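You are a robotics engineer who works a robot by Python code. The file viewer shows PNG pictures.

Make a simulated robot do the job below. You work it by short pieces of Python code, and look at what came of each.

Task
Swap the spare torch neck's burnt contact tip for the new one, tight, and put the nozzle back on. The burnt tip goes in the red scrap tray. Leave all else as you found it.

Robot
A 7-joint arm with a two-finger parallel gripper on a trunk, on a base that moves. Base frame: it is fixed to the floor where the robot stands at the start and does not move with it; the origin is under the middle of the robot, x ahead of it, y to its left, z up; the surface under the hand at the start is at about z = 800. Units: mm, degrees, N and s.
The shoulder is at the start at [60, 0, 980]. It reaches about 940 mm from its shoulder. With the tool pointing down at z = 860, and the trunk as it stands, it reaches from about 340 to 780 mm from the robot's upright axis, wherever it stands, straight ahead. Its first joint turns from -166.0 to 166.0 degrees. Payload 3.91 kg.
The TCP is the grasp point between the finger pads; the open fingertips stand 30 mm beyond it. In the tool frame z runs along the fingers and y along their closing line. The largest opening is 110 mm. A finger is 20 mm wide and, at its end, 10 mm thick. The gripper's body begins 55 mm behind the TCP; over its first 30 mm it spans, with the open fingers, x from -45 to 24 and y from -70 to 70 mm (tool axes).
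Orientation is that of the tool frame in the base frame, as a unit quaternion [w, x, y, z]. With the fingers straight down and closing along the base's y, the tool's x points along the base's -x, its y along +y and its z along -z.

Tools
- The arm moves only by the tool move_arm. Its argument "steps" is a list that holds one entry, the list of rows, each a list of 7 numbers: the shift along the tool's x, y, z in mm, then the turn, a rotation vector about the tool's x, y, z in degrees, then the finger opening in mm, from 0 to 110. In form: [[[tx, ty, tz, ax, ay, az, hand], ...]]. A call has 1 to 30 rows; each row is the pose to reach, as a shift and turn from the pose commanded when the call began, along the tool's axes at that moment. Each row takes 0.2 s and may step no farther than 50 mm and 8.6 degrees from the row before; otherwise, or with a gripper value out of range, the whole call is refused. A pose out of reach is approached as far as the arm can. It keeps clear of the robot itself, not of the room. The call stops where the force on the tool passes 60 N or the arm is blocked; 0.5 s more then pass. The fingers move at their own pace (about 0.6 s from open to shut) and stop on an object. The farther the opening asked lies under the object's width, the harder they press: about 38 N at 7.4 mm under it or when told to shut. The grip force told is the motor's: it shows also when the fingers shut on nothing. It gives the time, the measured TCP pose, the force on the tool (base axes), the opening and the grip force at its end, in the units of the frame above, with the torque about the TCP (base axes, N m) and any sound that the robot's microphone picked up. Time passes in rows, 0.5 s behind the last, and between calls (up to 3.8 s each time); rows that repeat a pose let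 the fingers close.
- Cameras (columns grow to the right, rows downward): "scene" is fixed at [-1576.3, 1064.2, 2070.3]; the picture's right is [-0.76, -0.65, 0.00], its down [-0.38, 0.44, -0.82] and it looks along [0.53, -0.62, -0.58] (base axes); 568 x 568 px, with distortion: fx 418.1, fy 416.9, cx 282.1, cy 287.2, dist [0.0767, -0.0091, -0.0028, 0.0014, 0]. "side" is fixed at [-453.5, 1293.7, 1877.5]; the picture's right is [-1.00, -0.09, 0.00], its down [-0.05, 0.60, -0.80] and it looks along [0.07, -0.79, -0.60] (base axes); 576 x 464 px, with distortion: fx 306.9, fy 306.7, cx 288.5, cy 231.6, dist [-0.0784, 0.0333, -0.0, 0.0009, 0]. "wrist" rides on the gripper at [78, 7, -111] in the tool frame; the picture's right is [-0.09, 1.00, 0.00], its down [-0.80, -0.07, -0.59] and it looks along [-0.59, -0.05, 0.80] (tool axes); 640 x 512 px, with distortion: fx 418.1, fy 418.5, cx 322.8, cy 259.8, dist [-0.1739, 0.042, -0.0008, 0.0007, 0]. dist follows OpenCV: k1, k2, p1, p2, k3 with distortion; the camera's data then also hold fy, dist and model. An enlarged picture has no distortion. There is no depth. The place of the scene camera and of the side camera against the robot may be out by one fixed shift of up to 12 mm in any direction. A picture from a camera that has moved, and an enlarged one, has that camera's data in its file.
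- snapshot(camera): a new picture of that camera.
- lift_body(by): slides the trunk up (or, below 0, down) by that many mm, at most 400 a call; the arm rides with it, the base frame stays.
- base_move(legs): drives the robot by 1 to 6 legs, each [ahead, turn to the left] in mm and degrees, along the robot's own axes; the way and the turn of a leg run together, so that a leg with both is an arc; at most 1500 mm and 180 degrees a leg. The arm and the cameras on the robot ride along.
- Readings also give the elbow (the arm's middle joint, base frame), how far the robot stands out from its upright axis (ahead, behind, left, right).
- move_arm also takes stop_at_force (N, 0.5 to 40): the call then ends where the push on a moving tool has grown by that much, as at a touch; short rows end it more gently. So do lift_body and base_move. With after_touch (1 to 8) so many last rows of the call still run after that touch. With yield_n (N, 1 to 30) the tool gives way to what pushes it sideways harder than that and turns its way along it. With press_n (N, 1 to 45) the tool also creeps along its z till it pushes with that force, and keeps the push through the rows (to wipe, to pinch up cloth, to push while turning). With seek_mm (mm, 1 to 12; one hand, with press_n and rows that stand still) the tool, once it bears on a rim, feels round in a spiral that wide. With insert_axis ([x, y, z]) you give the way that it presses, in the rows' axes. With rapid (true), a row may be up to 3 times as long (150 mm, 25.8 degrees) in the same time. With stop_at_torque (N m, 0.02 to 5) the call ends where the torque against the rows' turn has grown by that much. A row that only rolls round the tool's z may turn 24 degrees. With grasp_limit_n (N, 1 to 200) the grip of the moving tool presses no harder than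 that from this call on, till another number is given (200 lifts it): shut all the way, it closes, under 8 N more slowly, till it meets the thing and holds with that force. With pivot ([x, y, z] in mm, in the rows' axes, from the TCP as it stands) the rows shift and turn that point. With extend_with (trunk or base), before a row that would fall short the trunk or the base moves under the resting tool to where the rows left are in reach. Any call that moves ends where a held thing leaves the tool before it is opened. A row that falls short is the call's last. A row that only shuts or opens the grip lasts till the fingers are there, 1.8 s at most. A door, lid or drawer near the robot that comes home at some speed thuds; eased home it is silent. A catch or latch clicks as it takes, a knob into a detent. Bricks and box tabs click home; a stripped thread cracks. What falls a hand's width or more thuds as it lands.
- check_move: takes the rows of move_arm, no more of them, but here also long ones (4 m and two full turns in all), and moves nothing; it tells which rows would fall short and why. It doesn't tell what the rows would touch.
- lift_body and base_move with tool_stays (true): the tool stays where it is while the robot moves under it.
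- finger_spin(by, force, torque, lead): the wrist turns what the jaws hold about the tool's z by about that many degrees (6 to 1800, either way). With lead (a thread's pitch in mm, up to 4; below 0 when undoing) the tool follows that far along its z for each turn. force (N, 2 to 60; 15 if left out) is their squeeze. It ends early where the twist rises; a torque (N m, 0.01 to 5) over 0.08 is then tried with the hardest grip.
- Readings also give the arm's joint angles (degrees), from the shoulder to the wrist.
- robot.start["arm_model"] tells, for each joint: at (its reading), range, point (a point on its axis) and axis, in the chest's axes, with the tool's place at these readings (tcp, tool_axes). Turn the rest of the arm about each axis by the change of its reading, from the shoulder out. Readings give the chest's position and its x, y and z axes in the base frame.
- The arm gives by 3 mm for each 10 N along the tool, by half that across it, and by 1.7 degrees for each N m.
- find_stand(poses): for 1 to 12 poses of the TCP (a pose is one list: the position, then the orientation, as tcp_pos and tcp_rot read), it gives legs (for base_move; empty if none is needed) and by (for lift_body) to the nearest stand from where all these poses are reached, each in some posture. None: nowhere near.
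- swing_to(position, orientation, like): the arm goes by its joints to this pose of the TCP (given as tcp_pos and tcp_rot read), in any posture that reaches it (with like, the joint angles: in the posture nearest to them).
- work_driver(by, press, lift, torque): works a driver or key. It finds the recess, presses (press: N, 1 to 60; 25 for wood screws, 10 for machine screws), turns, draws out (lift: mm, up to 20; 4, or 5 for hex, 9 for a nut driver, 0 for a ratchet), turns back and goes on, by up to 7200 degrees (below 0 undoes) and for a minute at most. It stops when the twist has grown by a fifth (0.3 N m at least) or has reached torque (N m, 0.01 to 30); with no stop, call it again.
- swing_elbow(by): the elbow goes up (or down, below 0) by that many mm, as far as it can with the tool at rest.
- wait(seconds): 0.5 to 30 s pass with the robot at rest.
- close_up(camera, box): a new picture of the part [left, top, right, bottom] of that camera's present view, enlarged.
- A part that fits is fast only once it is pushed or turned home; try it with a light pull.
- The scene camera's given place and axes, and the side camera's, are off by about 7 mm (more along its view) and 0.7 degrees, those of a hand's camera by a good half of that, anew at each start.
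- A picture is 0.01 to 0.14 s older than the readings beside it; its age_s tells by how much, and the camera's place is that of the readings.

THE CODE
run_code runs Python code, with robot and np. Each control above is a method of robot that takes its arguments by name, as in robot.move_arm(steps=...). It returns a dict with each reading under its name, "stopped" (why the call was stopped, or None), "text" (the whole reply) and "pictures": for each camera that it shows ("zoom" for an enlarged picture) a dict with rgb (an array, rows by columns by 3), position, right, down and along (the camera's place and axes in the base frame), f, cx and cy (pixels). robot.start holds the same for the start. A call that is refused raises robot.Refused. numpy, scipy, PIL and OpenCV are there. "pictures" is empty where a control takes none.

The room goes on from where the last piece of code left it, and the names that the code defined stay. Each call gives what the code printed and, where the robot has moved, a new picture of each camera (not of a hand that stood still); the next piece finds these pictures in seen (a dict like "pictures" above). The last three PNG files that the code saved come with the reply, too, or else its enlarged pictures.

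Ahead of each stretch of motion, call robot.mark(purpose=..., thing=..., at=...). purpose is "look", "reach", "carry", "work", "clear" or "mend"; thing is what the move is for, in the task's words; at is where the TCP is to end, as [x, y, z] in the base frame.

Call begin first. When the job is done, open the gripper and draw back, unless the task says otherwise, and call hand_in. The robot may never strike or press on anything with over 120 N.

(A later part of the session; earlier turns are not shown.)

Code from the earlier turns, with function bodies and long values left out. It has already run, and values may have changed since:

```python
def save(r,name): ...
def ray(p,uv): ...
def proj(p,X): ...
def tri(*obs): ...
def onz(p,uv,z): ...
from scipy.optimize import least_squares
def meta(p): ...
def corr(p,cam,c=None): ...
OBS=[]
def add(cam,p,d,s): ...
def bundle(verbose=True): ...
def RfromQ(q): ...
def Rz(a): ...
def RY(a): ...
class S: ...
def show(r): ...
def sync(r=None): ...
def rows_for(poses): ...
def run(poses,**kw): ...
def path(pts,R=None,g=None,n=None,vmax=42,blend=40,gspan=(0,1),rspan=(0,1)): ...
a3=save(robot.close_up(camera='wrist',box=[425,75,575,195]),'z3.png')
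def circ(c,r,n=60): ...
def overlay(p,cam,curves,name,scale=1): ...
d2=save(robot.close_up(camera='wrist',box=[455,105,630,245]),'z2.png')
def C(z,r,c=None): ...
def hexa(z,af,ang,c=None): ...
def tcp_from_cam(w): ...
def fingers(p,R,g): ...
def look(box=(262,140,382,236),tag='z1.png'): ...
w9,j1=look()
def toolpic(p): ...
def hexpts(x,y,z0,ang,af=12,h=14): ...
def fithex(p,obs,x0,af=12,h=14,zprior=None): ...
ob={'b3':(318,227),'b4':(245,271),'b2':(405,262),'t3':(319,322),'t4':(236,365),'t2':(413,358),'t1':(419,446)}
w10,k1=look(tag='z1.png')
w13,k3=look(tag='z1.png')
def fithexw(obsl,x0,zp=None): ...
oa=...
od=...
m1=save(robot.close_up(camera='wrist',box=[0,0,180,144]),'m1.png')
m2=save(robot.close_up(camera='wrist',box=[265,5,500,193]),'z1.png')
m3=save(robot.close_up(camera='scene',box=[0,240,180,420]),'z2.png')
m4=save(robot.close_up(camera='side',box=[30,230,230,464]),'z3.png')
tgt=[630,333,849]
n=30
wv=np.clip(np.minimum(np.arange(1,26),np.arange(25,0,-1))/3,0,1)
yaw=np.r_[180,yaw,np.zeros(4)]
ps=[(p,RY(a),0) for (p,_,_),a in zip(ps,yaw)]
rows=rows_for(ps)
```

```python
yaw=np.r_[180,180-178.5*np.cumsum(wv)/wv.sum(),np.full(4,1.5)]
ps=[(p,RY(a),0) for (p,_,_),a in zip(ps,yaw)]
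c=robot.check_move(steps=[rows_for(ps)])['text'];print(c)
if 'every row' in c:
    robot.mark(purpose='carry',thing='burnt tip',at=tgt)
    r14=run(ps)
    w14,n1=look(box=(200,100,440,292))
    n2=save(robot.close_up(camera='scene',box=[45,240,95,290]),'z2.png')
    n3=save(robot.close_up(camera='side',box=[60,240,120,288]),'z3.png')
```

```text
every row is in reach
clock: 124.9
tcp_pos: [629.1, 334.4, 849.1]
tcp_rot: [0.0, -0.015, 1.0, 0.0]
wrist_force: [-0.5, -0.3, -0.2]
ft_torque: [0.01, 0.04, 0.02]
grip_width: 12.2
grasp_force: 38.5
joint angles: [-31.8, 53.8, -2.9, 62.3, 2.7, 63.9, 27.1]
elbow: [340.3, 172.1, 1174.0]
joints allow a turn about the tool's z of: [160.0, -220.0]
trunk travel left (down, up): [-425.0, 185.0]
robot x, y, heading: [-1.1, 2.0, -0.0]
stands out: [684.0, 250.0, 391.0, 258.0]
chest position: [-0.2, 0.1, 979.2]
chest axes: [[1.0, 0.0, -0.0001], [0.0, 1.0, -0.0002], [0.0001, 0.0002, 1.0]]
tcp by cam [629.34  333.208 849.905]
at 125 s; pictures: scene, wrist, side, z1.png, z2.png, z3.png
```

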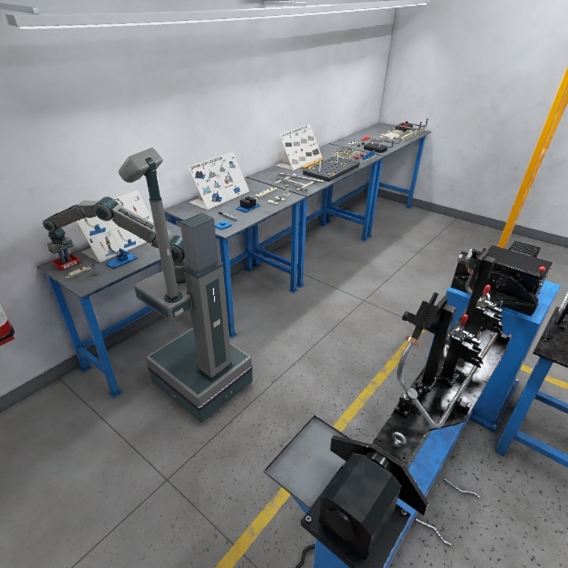

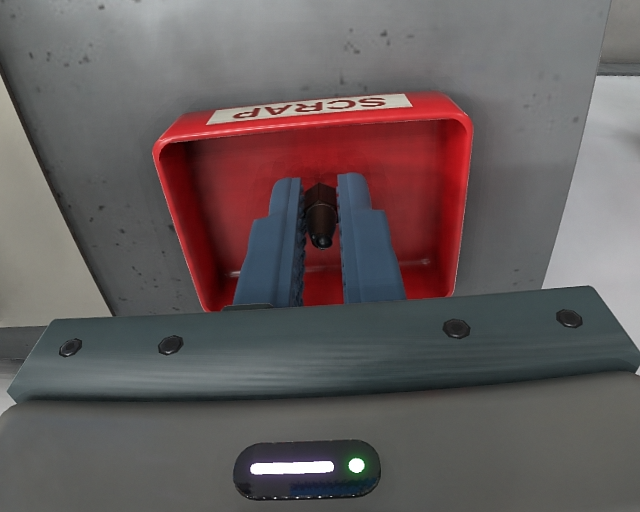

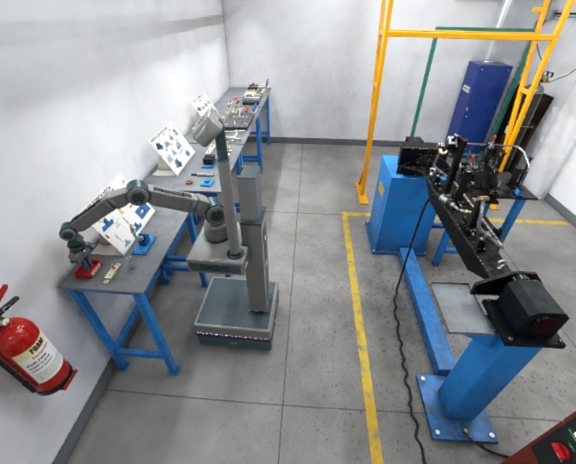

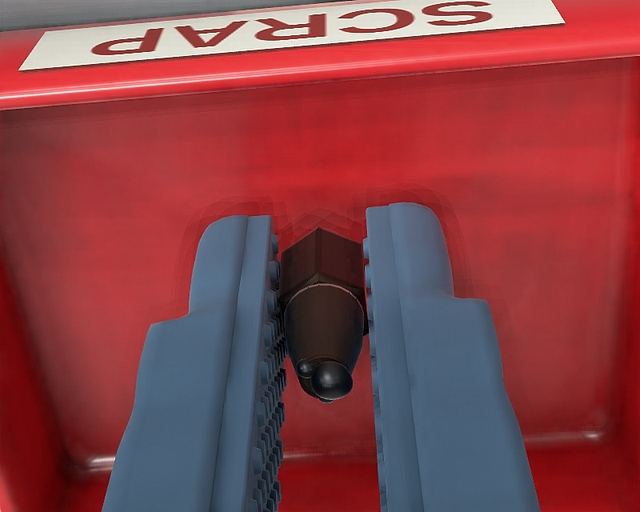

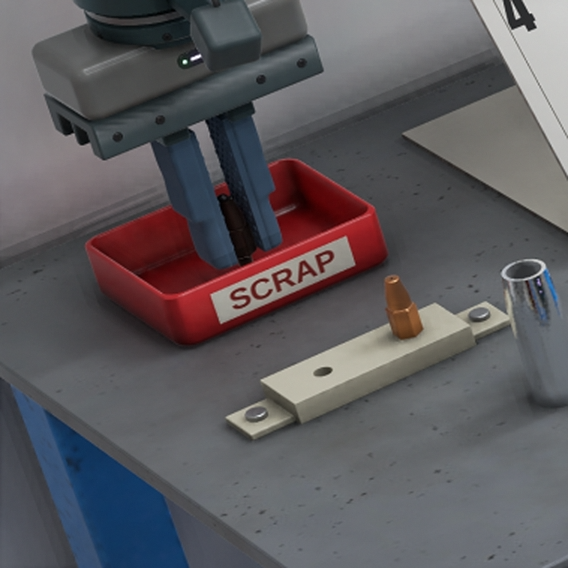

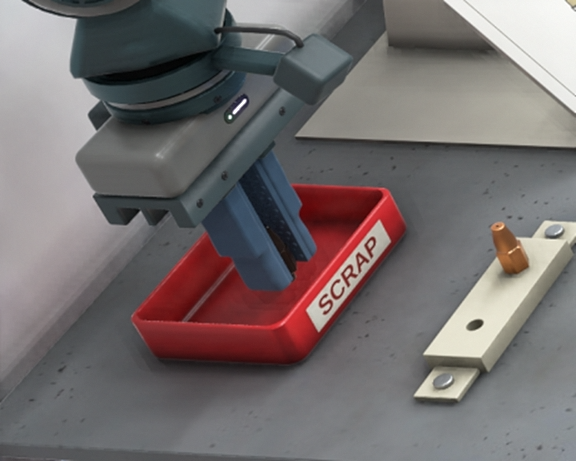

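```python
robot.mark(purpose='clear',thing='burnt tip',at=[630,333,890])
r15=run([(S.p,S.R,20),(S.p,S.R,28)])
S.p=np.array([629.4,333.6,849.4])
tgt=[510,312.3,884]
robot.mark(purpose='reach',thing='new tip',at=tgt)
r16=run(path([[629.4,333.6,902],[510,312.3,902],tgt],R=RY(1),g=24,blend=35,vmax=32,gspan=(.3,1)))
w16,o1=look(box=(262,110,382,206))
o2=save(robot.close_up(camera='scene',box=[52,248,92,288]),'z2.png')
o3=save(robot.close_up(camera='side',box=[72,245,127,289]),'z3.png')
```

```text
clock: 125.8
tcp_pos: [628.8, 333.9, 849.1]
tcp_rot: [0.0, -0.015, 1.0, 0.0]
wrist_force: [-0.4, -0.2, -1.0]
mean force: [0.21, 0.01, -0.03]
ft_torque: [0.02, 0.0, -0.03]
grip_width: 28.1
grasp_force: 0.1
joint angles: [-31.9, 53.9, -2.9, 62.1, 2.7, 64.0, 27.1]
elbow: [342.2, 172.7, 1170.7]
joints allow a turn about the tool's z of: [160.0, -220.0]
trunk travel left (down, up): [-425.0, 185.0]
robot x, y, heading: [-1.1, 2.0, -0.0]
stands out: [684.0, 250.0, 391.0, 258.0]
chest position: [-0.2, 0.1, 979.2]
chest axes: [[1.0, 0.0, -0.0001], [0.0, 1.0, -0.0002], [0.0001, 0.0002, 1.0]]
clock: 128.1
tcp_pos: [510.8, 312.4, 882.5]
tcp_rot: [0.0, -0.013, 1.0, -0.002]
wrist_force: [-0.7, 0.1, -0.4]
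ft_torque: [0.0, 0.0, 0.0]
grip_width: 24.0
grasp_force: 0.1
joint angles: [-36.8, 34.8, -2.9, 92.6, 1.9, 52.8, 31.9]
elbow: [258.0, 145.5, 1272.0]
joints allow a turn about the tool's z of: [180.0, -250.0]
trunk travel left (down, up): [-425.0, 185.0]
robot x, y, heading: [-1.1, 2.0, -0.0]
stands out: [569.0, 250.0, 370.0, 258.0]
chest position: [-0.2, 0.1, 979.2]
chest axes: [[1.0, 0.0, -0.0001], [0.0, 1.0, -0.0002], [0.0001, 0.0002, 1.0]]
tcp by cam [510.296 312.461 883.522]
at 128 s; pictures: scene, wrist, side, z1.png, z2.png, z3.png
```

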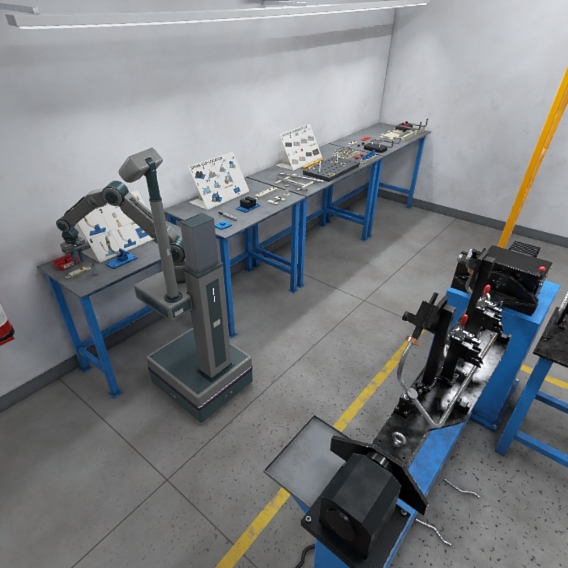

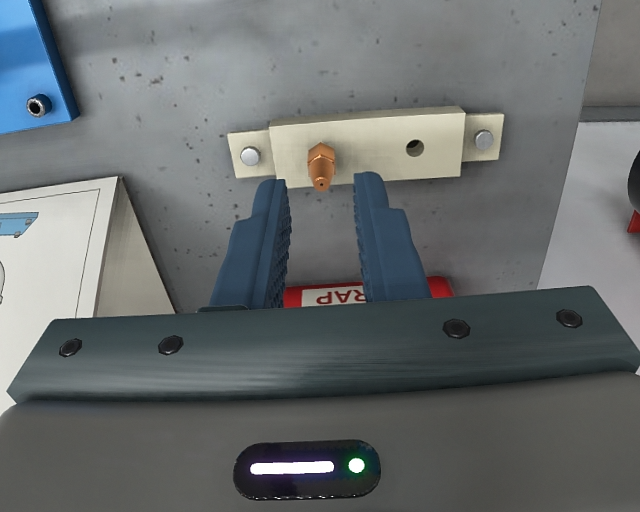

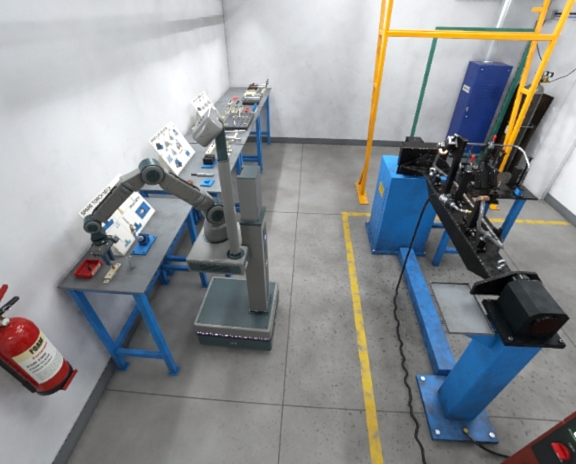

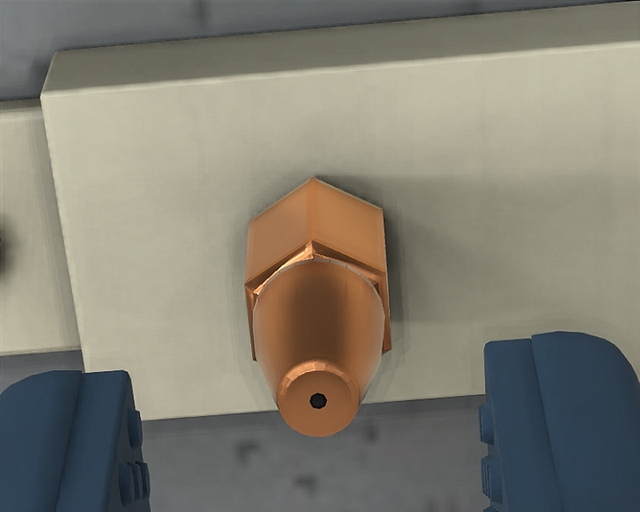

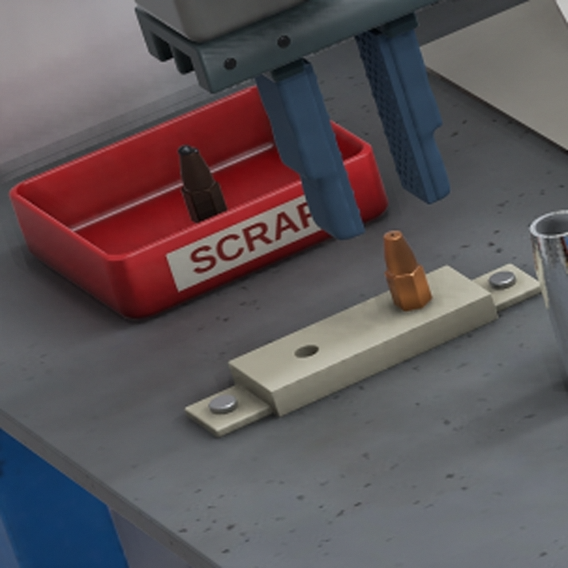

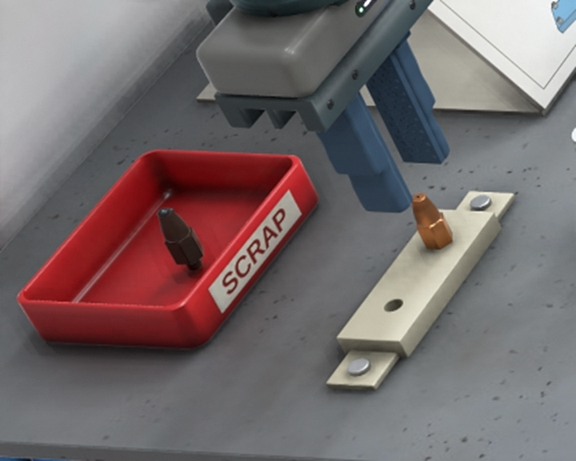

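```python
ok={'b3':(307,227),'b4':(232,275),'b2':(393,263),'t3':(306,322),'t4':(224,371),'t2':(401,360),'t1':(408,446)}
print('old tip in grip');vk=fithex(k1,ok,[0,0,-33,0])
vj=fithex(j1,ob,[0,0,-33,0])
oo={'b3':(313,177),'b4':(249,220),'b2':(384,209),'t3':(312,243),'t4':(244,287),'t2':(387,275),'t1':(391,349),'t5':(253,360)}
vo=fithex(o1,oo,[0,0,-70,0])
add('wrist',o1,{'ttop':(318,401)},1.5)
print('ttop',tri(*[(corr(o[1],o[0]),o[2]) for o in OBS if o[3]=='ttop' and o[0]=='wrist']))
vn=fithexw([(a3,oa),(d2,od),(o1,{**oo,'top':(318,401)})],[510,312,811,0])
cvs=list(hexpts(*vn))+[C(vn[2]+30,3,vn[:2])]+fingers(np.array([510.4,312.4,883.2]),RY(1.4),24)
overlay(o1,'wrist',cvs,'z1.png',1.5);overlay(o2,'scene',cvs,'z2.png',1.5);overlay(o3,'side',cvs,'z3.png',1.5)
```

```text
old tip in grip
hex in hand [ -0.724  -0.012 -31.365   0.049] rms 1.271293129168508
hex in hand [ -0.457   0.751 -32.028  -0.971] rms 2.2405381408242286
hex in hand [ -1.273   0.363 -71.64   -0.141] rms 1.3750339396704931
ttop (array([509.393, 312.511, 842.323]), [0.25, 0.5, 0.07, 0.65])
hex [508.963 312.615 812.501   1.833] rms 2.874680204935775
at 128 s; pictures: z1.png, z2.png, z3.png
```

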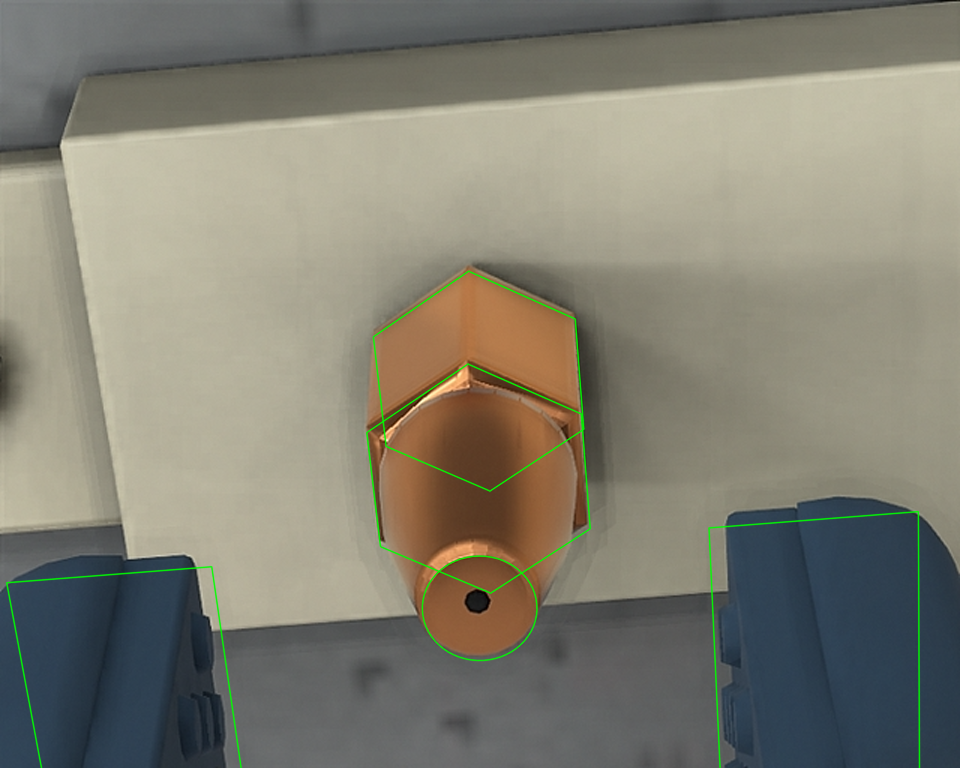

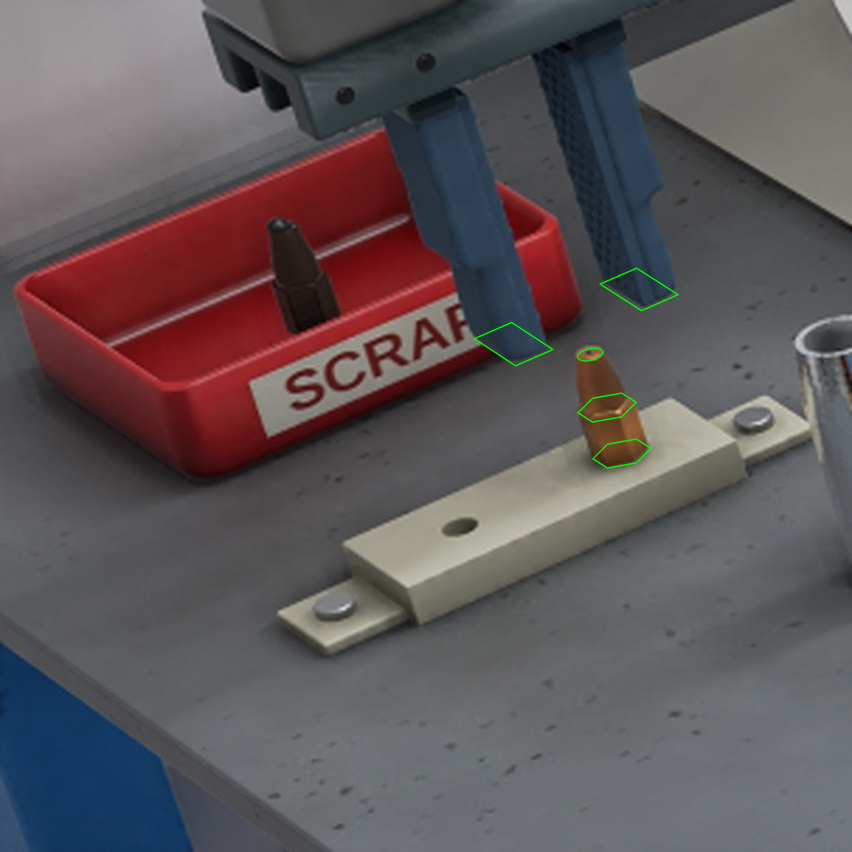

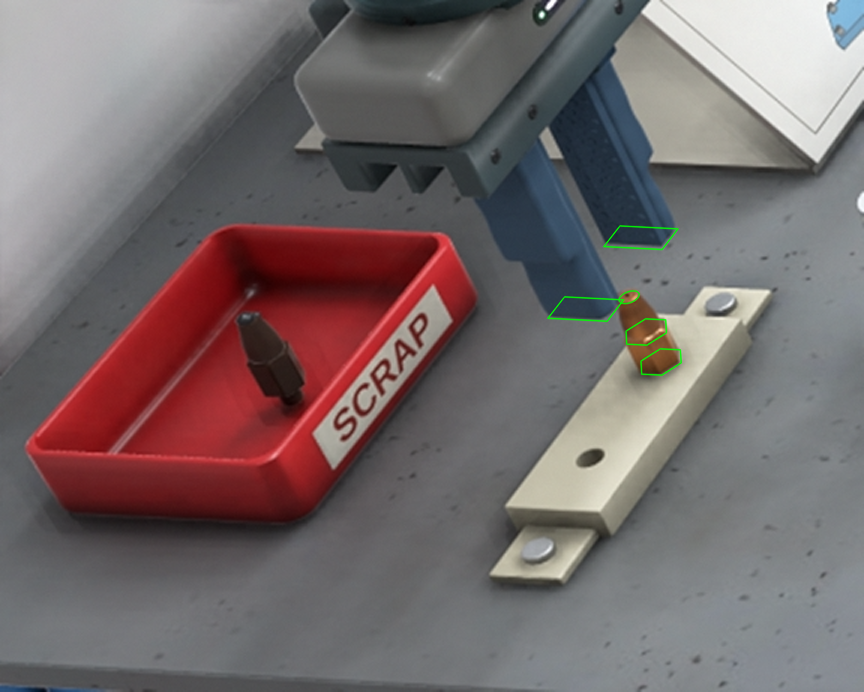

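```python
S.p=np.array([510.4,312.4,883.4]);S.R=RY(1.4)
tgt=S.p+[-0.6,0.35,-39.2]
robot.mark(purpose='reach',thing='new tip',at=tgt.tolist())
r17=run(path([tgt],R=RY(1.3),g=21,vmax=15))
w17,p1=look()
p2=save(robot.close_up(camera='scene',box=[65,255,92,282]),'z2.png')
```

```text
clock: 129.4
tcp_pos: [510.1, 312.3, 844.2]
tcp_rot: [0.001, -0.008, 1.0, -0.002]
wrist_force: [0.1, -0.4, 0.2]
ft_torque: [-0.01, -0.04, 0.0]
grip_width: 21.4
grasp_force: 0.1
joint angles: [-36.9, 38.0, -2.8, 94.1, 2.1, 48.0, 32.4]
elbow: [272.3, 156.8, 1255.2]
joints allow a turn about the tool's z of: [180.0, -250.0]
trunk travel left (down, up): [-425.0, 185.0]
robot x, y, heading: [-1.1, 2.0, -0.0]
stands out: [569.0, 250.0, 371.0, 258.0]
chest position: [-0.3, 0.1, 979.2]
chest axes: [[1.0, 0.0, 0.0], [0.0, 1.0, -0.0002], [0.0, 0.0002, 1.0]]
tcp by cam [509.953 313.766 845.855]
at 129 s; pictures: scene, wrist, side, z1.png, z2.png
```

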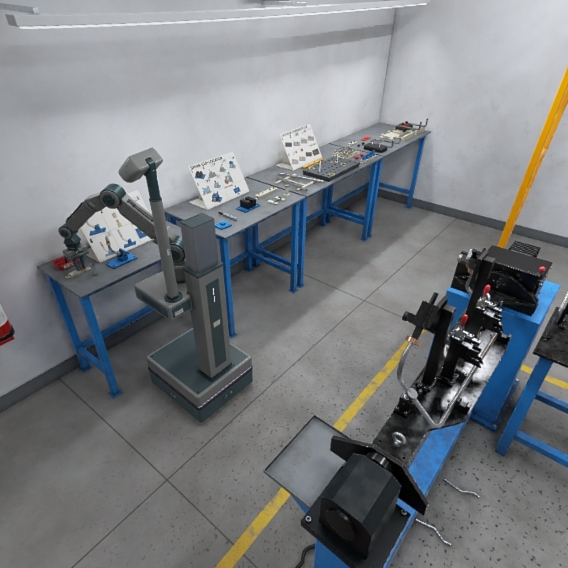

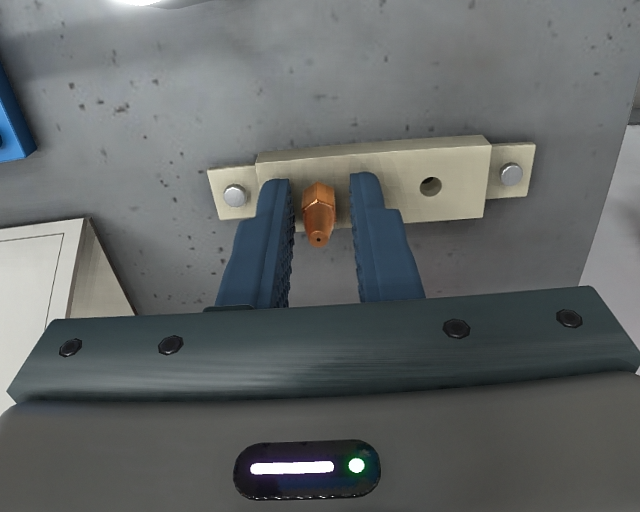

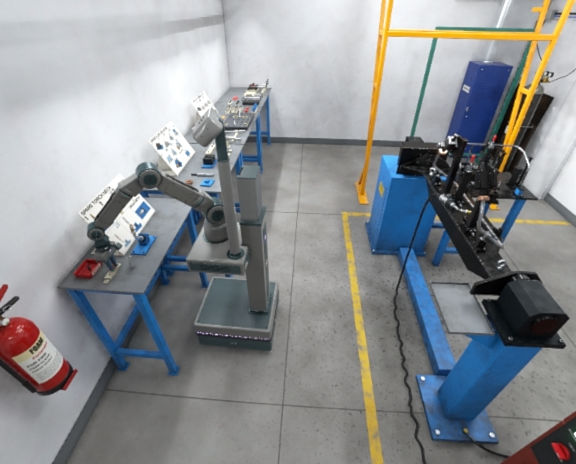

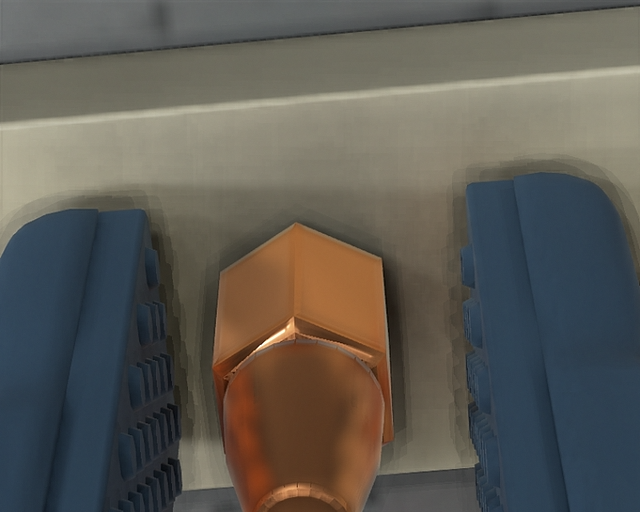

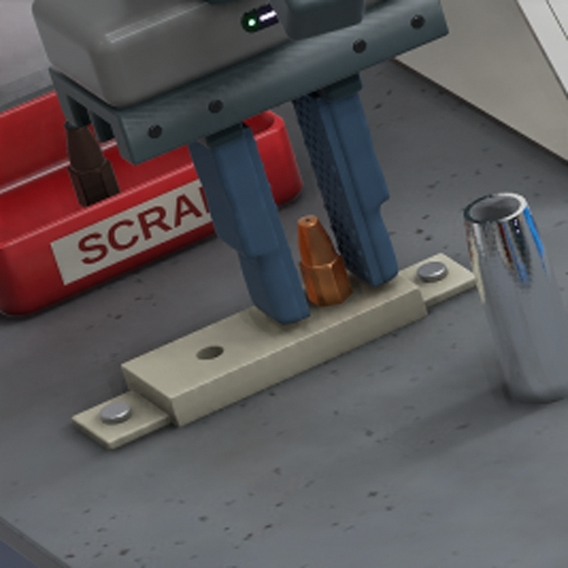

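```python
p=S.p+[-0.3,-0.65,0]
robot.mark(purpose='reach',thing='new tip',at=p.tolist())
r18=run([(p,S.R,17),(p,S.R,0),(p,S.R,0),(p,S.R,0)])
w18,q1=look()
```

```text
clock: 130.3
tcp_pos: [509.6, 311.8, 843.9]
tcp_rot: [0.001, -0.008, 1.0, -0.002]
wrist_force: [0.7, -0.1, 0.3]
mean force: [0.1, -0.26, -0.16]
ft_torque: [0.03, 0.0, -0.02]
grip_width: 12.2
grasp_force: 38.3
joint angles: [-36.9, 38.0, -2.8, 94.3, 2.1, 47.9, 32.4]
elbow: [272.3, 156.8, 1255.2]
joints allow a turn about the tool's z of: [180.0, -250.0]
trunk travel left (down, up): [-425.0, 185.0]
robot x, y, heading: [-1.1, 2.0, -0.0]
stands out: [569.0, 250.0, 371.0, 258.0]
chest position: [-0.2, 0.1, 979.2]
chest axes: [[1.0, 0.0, -0.0001], [0.0, 1.0, -0.0002], [0.0001, 0.0002, 1.0]]
tcp by cam [509.439 313.225 845.542]
at 130 s; pictures: scene, wrist, side, z1.png
```

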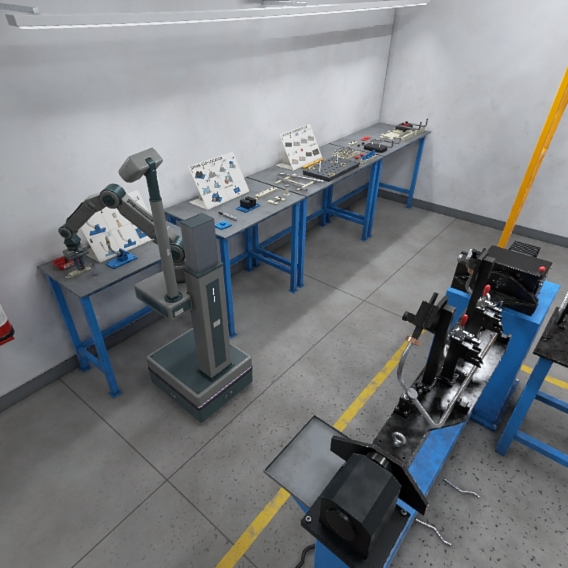

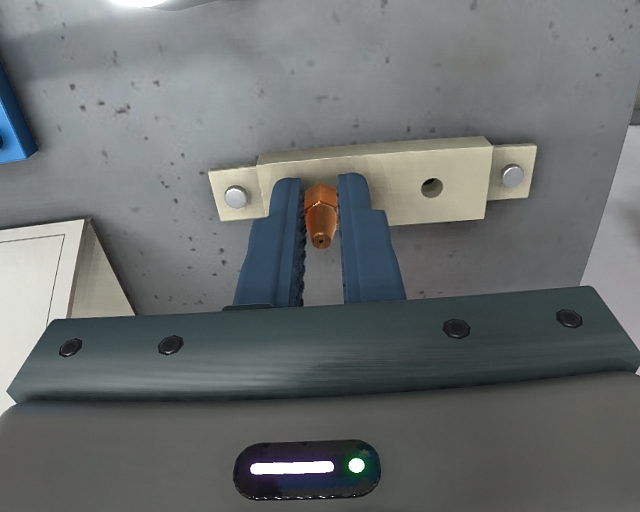

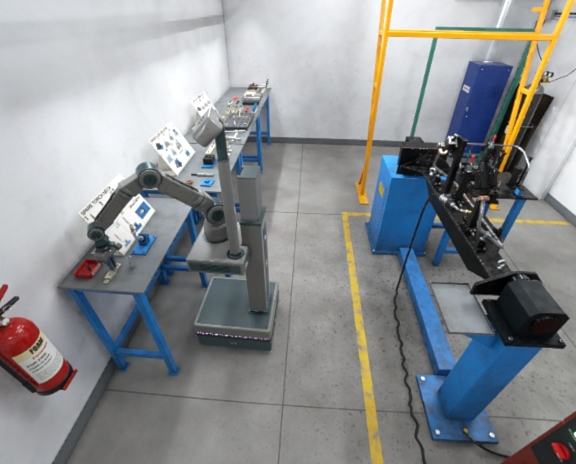

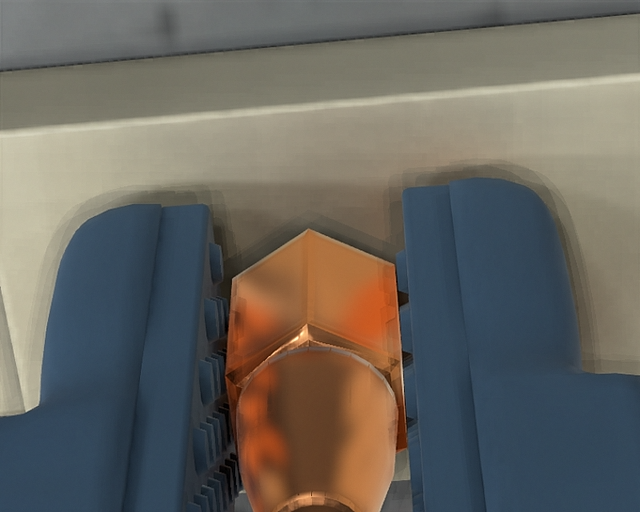

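```python
tgt=[444.2,162.9,1024]
robot.mark(purpose='carry',thing='new tip',at=tgt)
p=S.p.copy()
r19=run([(p+[0,0,d],S.R,0) for d in (3,8,13)],stop_at_force=10)
if not r19['stopped']:
    ps=path([[p[0],p[1],1046],[444.2,162.9,1046],tgt],R=RY(120),g=0,blend=70,n=24,rspan=(.0,1))
    print(np.array([x[0] for x in ps]).round(0).tolist())
    c=robot.check_move(steps=[rows_for(ps)])['text'];print(c)
    if 'every row' in c:
        r20=run(ps)
        w20,s1=look(box=(262,110,382,206))
        s2=save(robot.close_up(camera='scene',box=[96,220,120,244]),'z2.png')
        s3=save(robot.close_up(camera='side',box=[116,209,146,233]),'z3.png')
```

```text
clock: 131.4
tcp_pos: [510.5, 313.0, 859.2]
tcp_rot: [0.001, -0.008, 1.0, -0.002]
wrist_force: [-0.1, 0.0, -1.0]
ft_torque: [-0.01, -0.05, 0.03]
grip_width: 12.2
grasp_force: 37.9
joint angles: [-36.9, 36.7, -2.9, 93.9, 2.0, 49.5, 32.4]
elbow: [266.3, 149.7, 1260.6]
joints allow a turn about the tool's z of: [180.0, -250.0]
trunk travel left (down, up): [-425.0, 185.0]
robot x, y, heading: [-1.1, 2.0, -0.0]
stands out: [568.0, 250.0, 370.0, 258.0]
chest position: [-0.3, 0.0, 979.2]
chest axes: [[1.0, 0.0, 0.0], [0.0, 1.0, -0.0001], [0.0, 0.0001, 1.0]]
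[[509.0, 312.0, 859.0], [509.0, 312.0, 864.0], [509.0, 312.0, 871.0], [509.0, 312.0, 882.0], [509.0, 312.0, 897.0], [509.0, 312.0, 914.0], [509.0, 312.0, 933.0], [509.0, 312.0, 952.0], [509.0, 312.0, 971.0], [509.0, 311.0, 989.0], [508.0, 308.0, 1008.0], [504.0, 299.0, 1024.0], [498.0, 287.0, 1036.0], [491.0, 270.0, 1043.0], [484.0, 253.0, 1046.0], [476.0, 236.0, 1046.0], [469.0, 219.0, 1046.0], [461.0, 202.0, 1045.0], [454.0, 186.0, 1044.0], [449.0, 173.0, 1042.0], [445.0, 164.0, 1038.0], [444.0, 163.0, 1030.0], [444.0, 163.0, 1026.0], [444.0, 163.0, 1024.0]]
every row is in reach
clock: 136.4
tcp_pos: [443.3, 163.9, 1024.2]
tcp_rot: [-0.001, 0.864, -0.503, 0.0]
wrist_force: [0.3, 0.1, -0.8]
ft_torque: [0.0, 0.01, 0.01]
grip_width: 12.2
grasp_force: 38.3
joint angles: [-8.4, 7.6, 16.1, 109.2, -2.3, 63.4, -94.2]
elbow: [142.3, 23.3, 1350.3]
joints allow a turn about the tool's z of: [270.0, -80.0]
trunk travel left (down, up): [-425.0, 185.0]
robot x, y, heading: [-1.1, 2.0, -0.0]
stands out: [504.0, 250.0, 262.0, 258.0]
chest position: [-0.1, 0.1, 979.2]
chest axes: [[1.0, 0.0, -0.0002], [0.0, 1.0, -0.0002], [0.0002, 0.0002, 1.0]]
tcp by cam [ 443.12   163.912 1024.926]
at 136 s; pictures: scene, wrist, side, z1.png, z2.png, z3.png
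```

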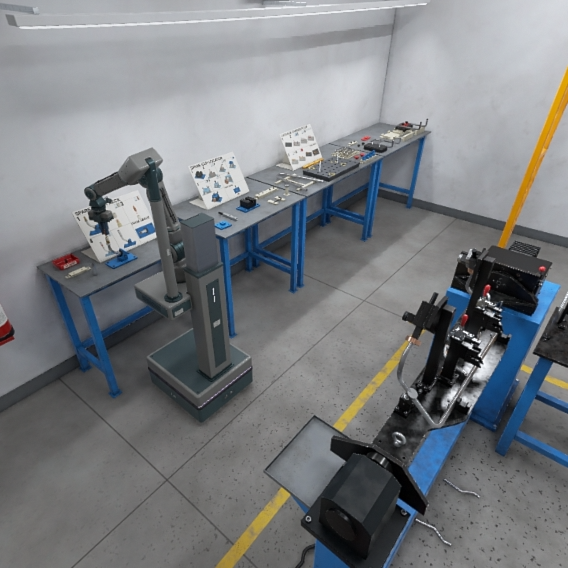

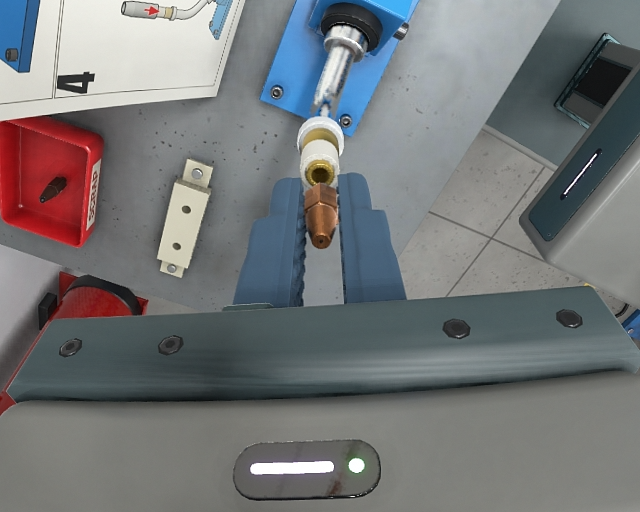

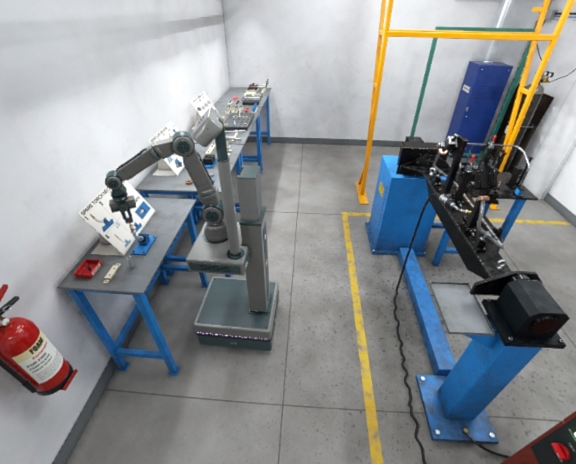

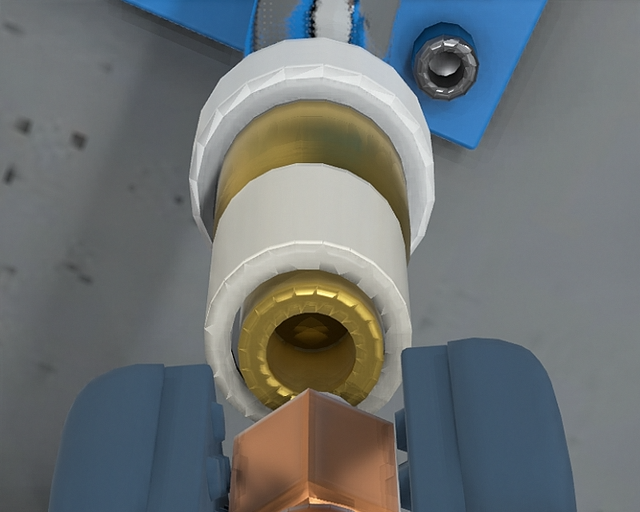

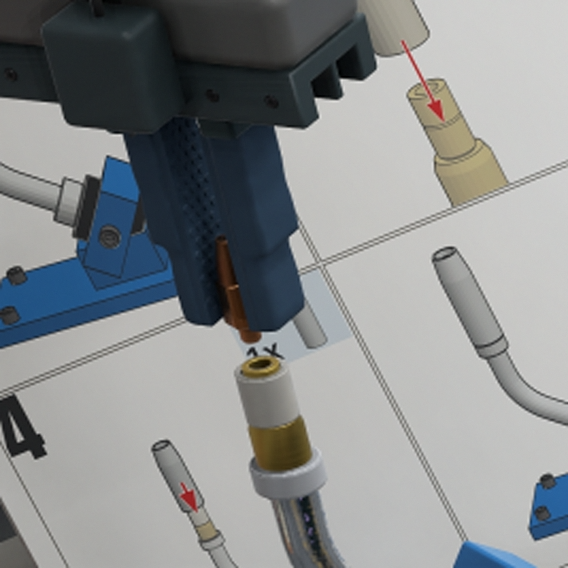

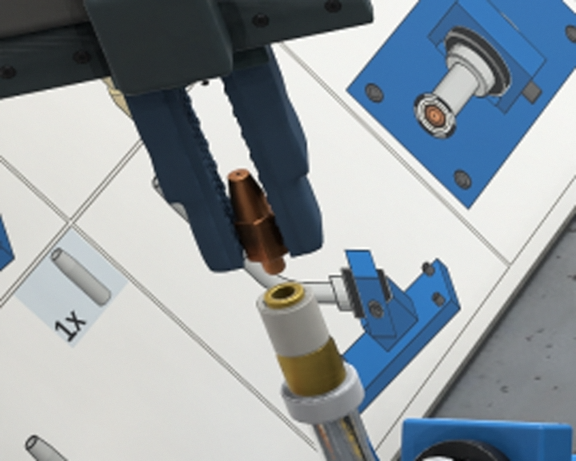

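```python
def fitcirc(p,pts,z,r=None,tool=True):
    q=corr(toolpic(p) if tool else p,'wrist');X=np.array([onz(q,uv,z) for uv in pts])[:,:2]
    f=lambda v:np.linalg.norm(X-v[:2],axis=1)-(v[2] if r is None else r)
    s=least_squares(f,[*X.mean(0),5]);return s.x,np.abs(s.fun).max()
oq={'b3':(309,389),'b4':(234,437),'b2':(395,423)}
print('hex new',fithex(q1,{'b3':(309,229),'b4':(233,278),'b2':(395,265),'t3':(307,324),'t4':(225,373),'t2':(402,362),'t1':(408,448)},[0,0,-32,0],zprior=(-32,.05)))
print('hex now',fithex(s1,oq,[0,0,-32,0],zprior=(-32,.05)))
print('hex old',fithex(k1,ok,[0,0,-32,0],zprior=(-32,.05)))
for z in (-49,-50,-51):
    print(z,'hole',fitcirc(s1,[(266,357),(278,326),(311,313),(343,326),(356,357),(345,386),(277,386)],z),'sleeve',fitcirc(s1,[(204,338),(230,272),(308,241),(385,271),(412,335)],z-2))
print('ref sleeve k1',fitcirc(k1,[(305,187),(245,208),(218,240),(370,203),(400,226)],-34))
print('ref sleeve j1',fitcirc(j1,[(319,186),(213,280),(241,218),(400,213),(441,285)],-34.5))
print('ref sleeve k3',fitcirc(k3,[(317,118),(210,205),(238,151),(392,144),(417,180)],-44.5),'hole',fitcirc(k3,[(271,236),(284,206),(318,194),(351,206),(365,236)],-42.5))
cvs=[C(-50,3.6,[-.4,0]),C(-50,6,[-.4,0]),C(-52,8.7,[-.4,0]),C(-87,12,[-.4,0])]
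overlay(toolpic(s1),'wrist',cvs,'z1.png',1.5)
```

```text
hex in hand [ -0.214   0.023 -31.995  -0.043] rms 1.0636997825543886
hex new [ -0.214   0.023 -31.995  -0.043]
hex in hand [ -0.289   0.145 -32.      0.731] rms 0.5162415217487951
hex now [ -0.289   0.145 -32.      0.731]
hex in hand [ -0.387  -0.037 -31.994   0.04 ] rms 1.268444213359581
hex old [ -0.387  -0.037 -31.994   0.04 ]
-49 hole (array([-1.783, -0.304,  3.751]), np.float64(0.09926857367024633)) sleeve (array([-2.376, -0.482,  8.537]), np.float64(0.06466228378296002))
-50 hole (array([-1.319, -0.344,  3.774]), np.float64(0.09988324789077252)) sleeve (array([-1.921, -0.523,  8.589]), np.float64(0.0650577798395311))
-51 hole (array([-0.854, -0.384,  3.798]), np.float64(0.10049792250690581)) sleeve (array([-1.466, -0.563,  8.641]), np.float64(0.06545327465645201))
ref sleeve k1 (array([-1.567, -0.156,  7.966]), np.float64(0.08415144232020655))
ref sleeve j1 (array([-0.726,  0.72 ,  8.555]), np.float64(0.13747836341919673))
ref sleeve k3 (array([-1.867,  0.242,  8.446]), np.float64(0.0712692483730688)) hole (array([-1.375,  0.21 ,  3.656]), np.float64(0.042228178634992286))
at 136 s; pictures: z1.png
```

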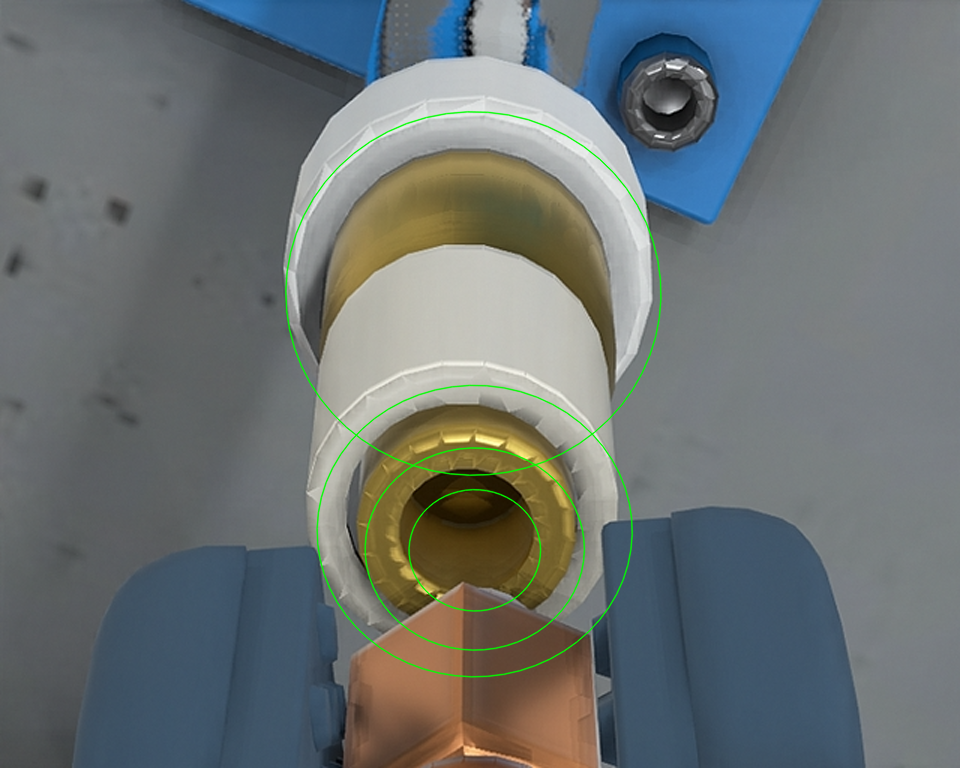

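```python
p=S.p+[1.1,-0.95,0]
robot.mark(purpose='carry',thing='new tip',at=[444.4,162.9,1011])
ps=[(np.array([p[0],p[1],z]),S.R,0) for z in (1021,1018,1016,1014.5,1013,1012,1011,1010,1009,1008,1007)]
XY=p[:2].copy()
r21=run(ps,stop_at_force=4)
w21,t1=look()
t2=save(robot.close_up(camera='scene',box=[96,220,120,244]),'z2.png')
t3=save(robot.close_up(camera='side',box=[116,209,146,233]),'z3.png')
```

```text
clock: 138.7
tcp_pos: [444.0, 162.3, 1012.8]
tcp_rot: [-0.001, 0.864, -0.504, -0.001]
wrist_force: [0.3, -0.5, 0.4]
ft_torque: [0.03, 0.04, -0.01]
grip_width: 12.2
grasp_force: 38.0
joint angles: [-8.3, 8.4, 16.0, 110.2, -2.5, 61.7, -94.1]
elbow: [149.4, 23.6, 1352.3]
joints allow a turn about the tool's z of: [270.0, -80.0]
trunk travel left (down, up): [-425.0, 185.0]
robot x, y, heading: [-1.1, 2.0, -0.0]
stands out: [505.0, 250.0, 262.0, 258.0]
chest position: [-0.3, 0.0, 979.2]
chest axes: [[1.0, -0.0001, 0.0], [0.0001, 1.0, -0.0001], [0.0, 0.0001, 1.0]]
stopped in row 9: the force on the tool changed by as much as was asked; the commanded pose now lies on the row's line, as far along as the tool got
tcp by cam [ 445.253  162.281 1013.073]
at 139 s; pictures: scene, wrist, side, z1.png, z2.png, z3.png
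```

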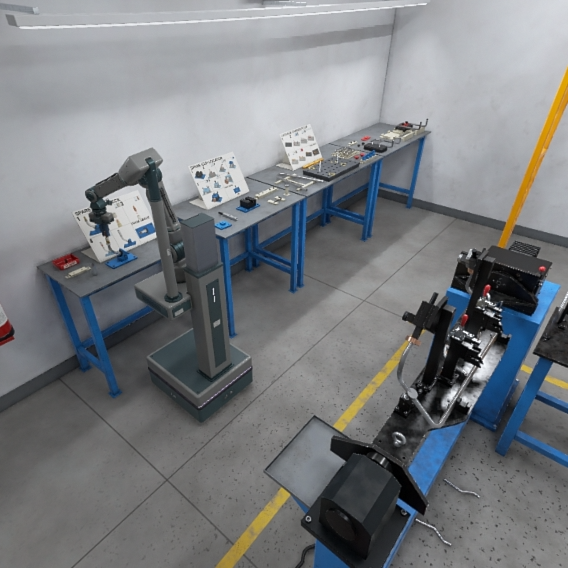

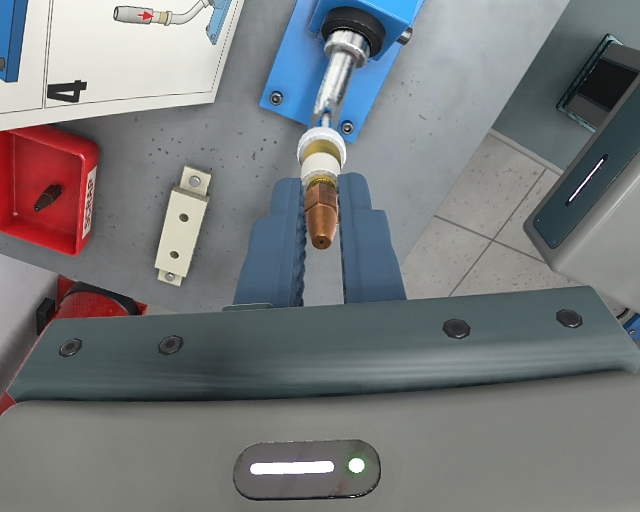

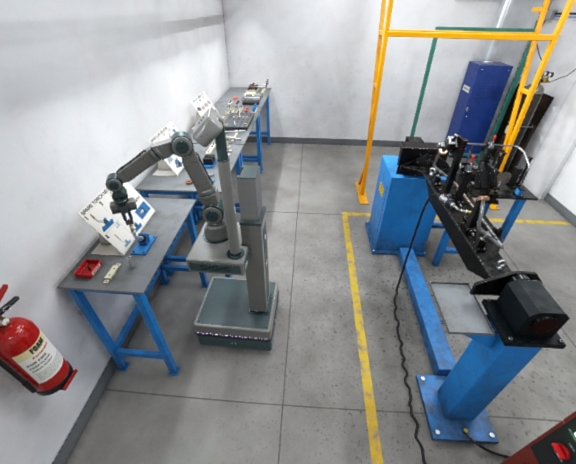

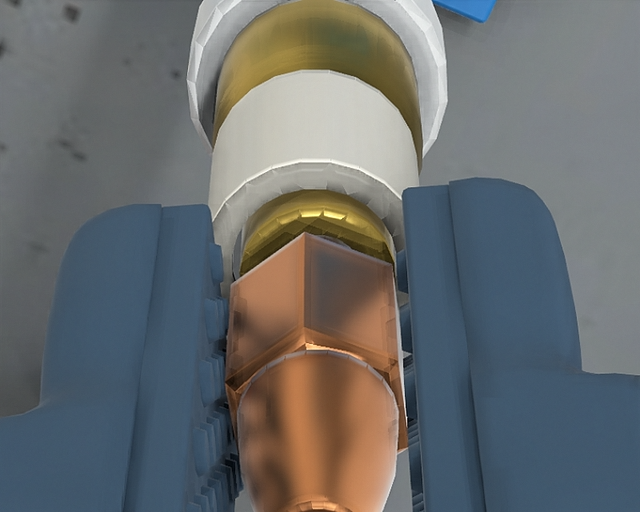

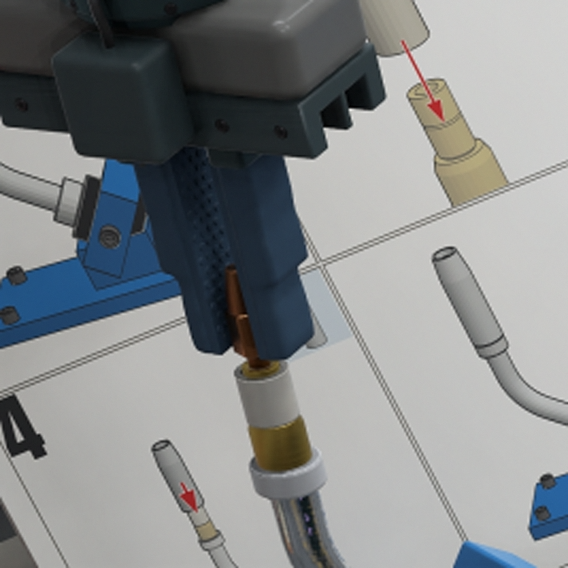

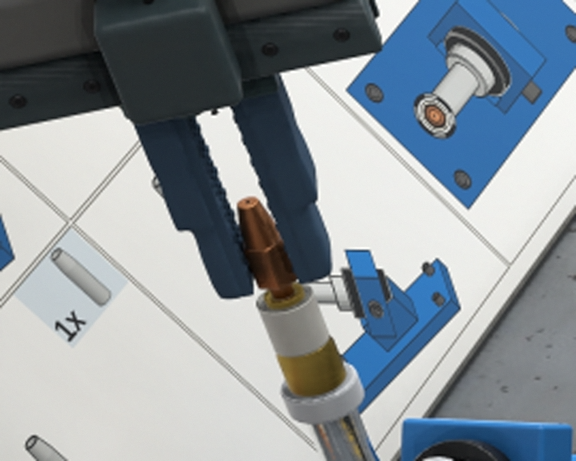

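```python
robot.mark(purpose='work',thing='new tip',at=[444.4,162.7,1011])
az=[5,14,26]+list(range(40,231,14))+[233,240]
rows=[[0,0,0,0,0,float(a),0] for a in az]
r22=show(robot.move_arm(steps=[rows],press_n=5,stop_at_torque=0.12));sync()
w22,u1=look()
u2=save(robot.close_up(camera='scene',box=[96,220,120,244]),'z2.png')
u3=save(robot.close_up(camera='side',box=[116,209,146,233]),'z3.png')
```

```text
clock: 142.9
tcp_pos: [444.4, 163.7, 1012.1]
tcp_rot: [0.0, 0.868, 0.497, 0.0]
wrist_force: [0.4, 2.8, 4.7]
ft_torque: [-0.07, 0.04, 0.01]
grip_width: 12.2
grasp_force: 38.7
joint angles: [-26.6, 8.3, -4.0, 110.2, 0.7, 61.6, 142.7]
elbow: [143.8, 38.9, 1350.7]
joints allow a turn about the tool's z of: [30.0, -320.0]
trunk travel left (down, up): [-425.0, 185.0]
robot x, y, heading: [-1.1, 2.0, -0.0]
stands out: [514.0, 250.0, 262.0, 258.0]
chest position: [-0.4, 0.3, 979.3]
chest axes: [[1.0, 0.0001, 0.0001], [-0.0001, 1.0, -0.0004], [-0.0001, 0.0004, 1.0]]
tcp by cam [ 442.877  162.613 1011.958]
at 143 s; pictures: scene, wrist, side, z1.png, z2.png, z3.png
```

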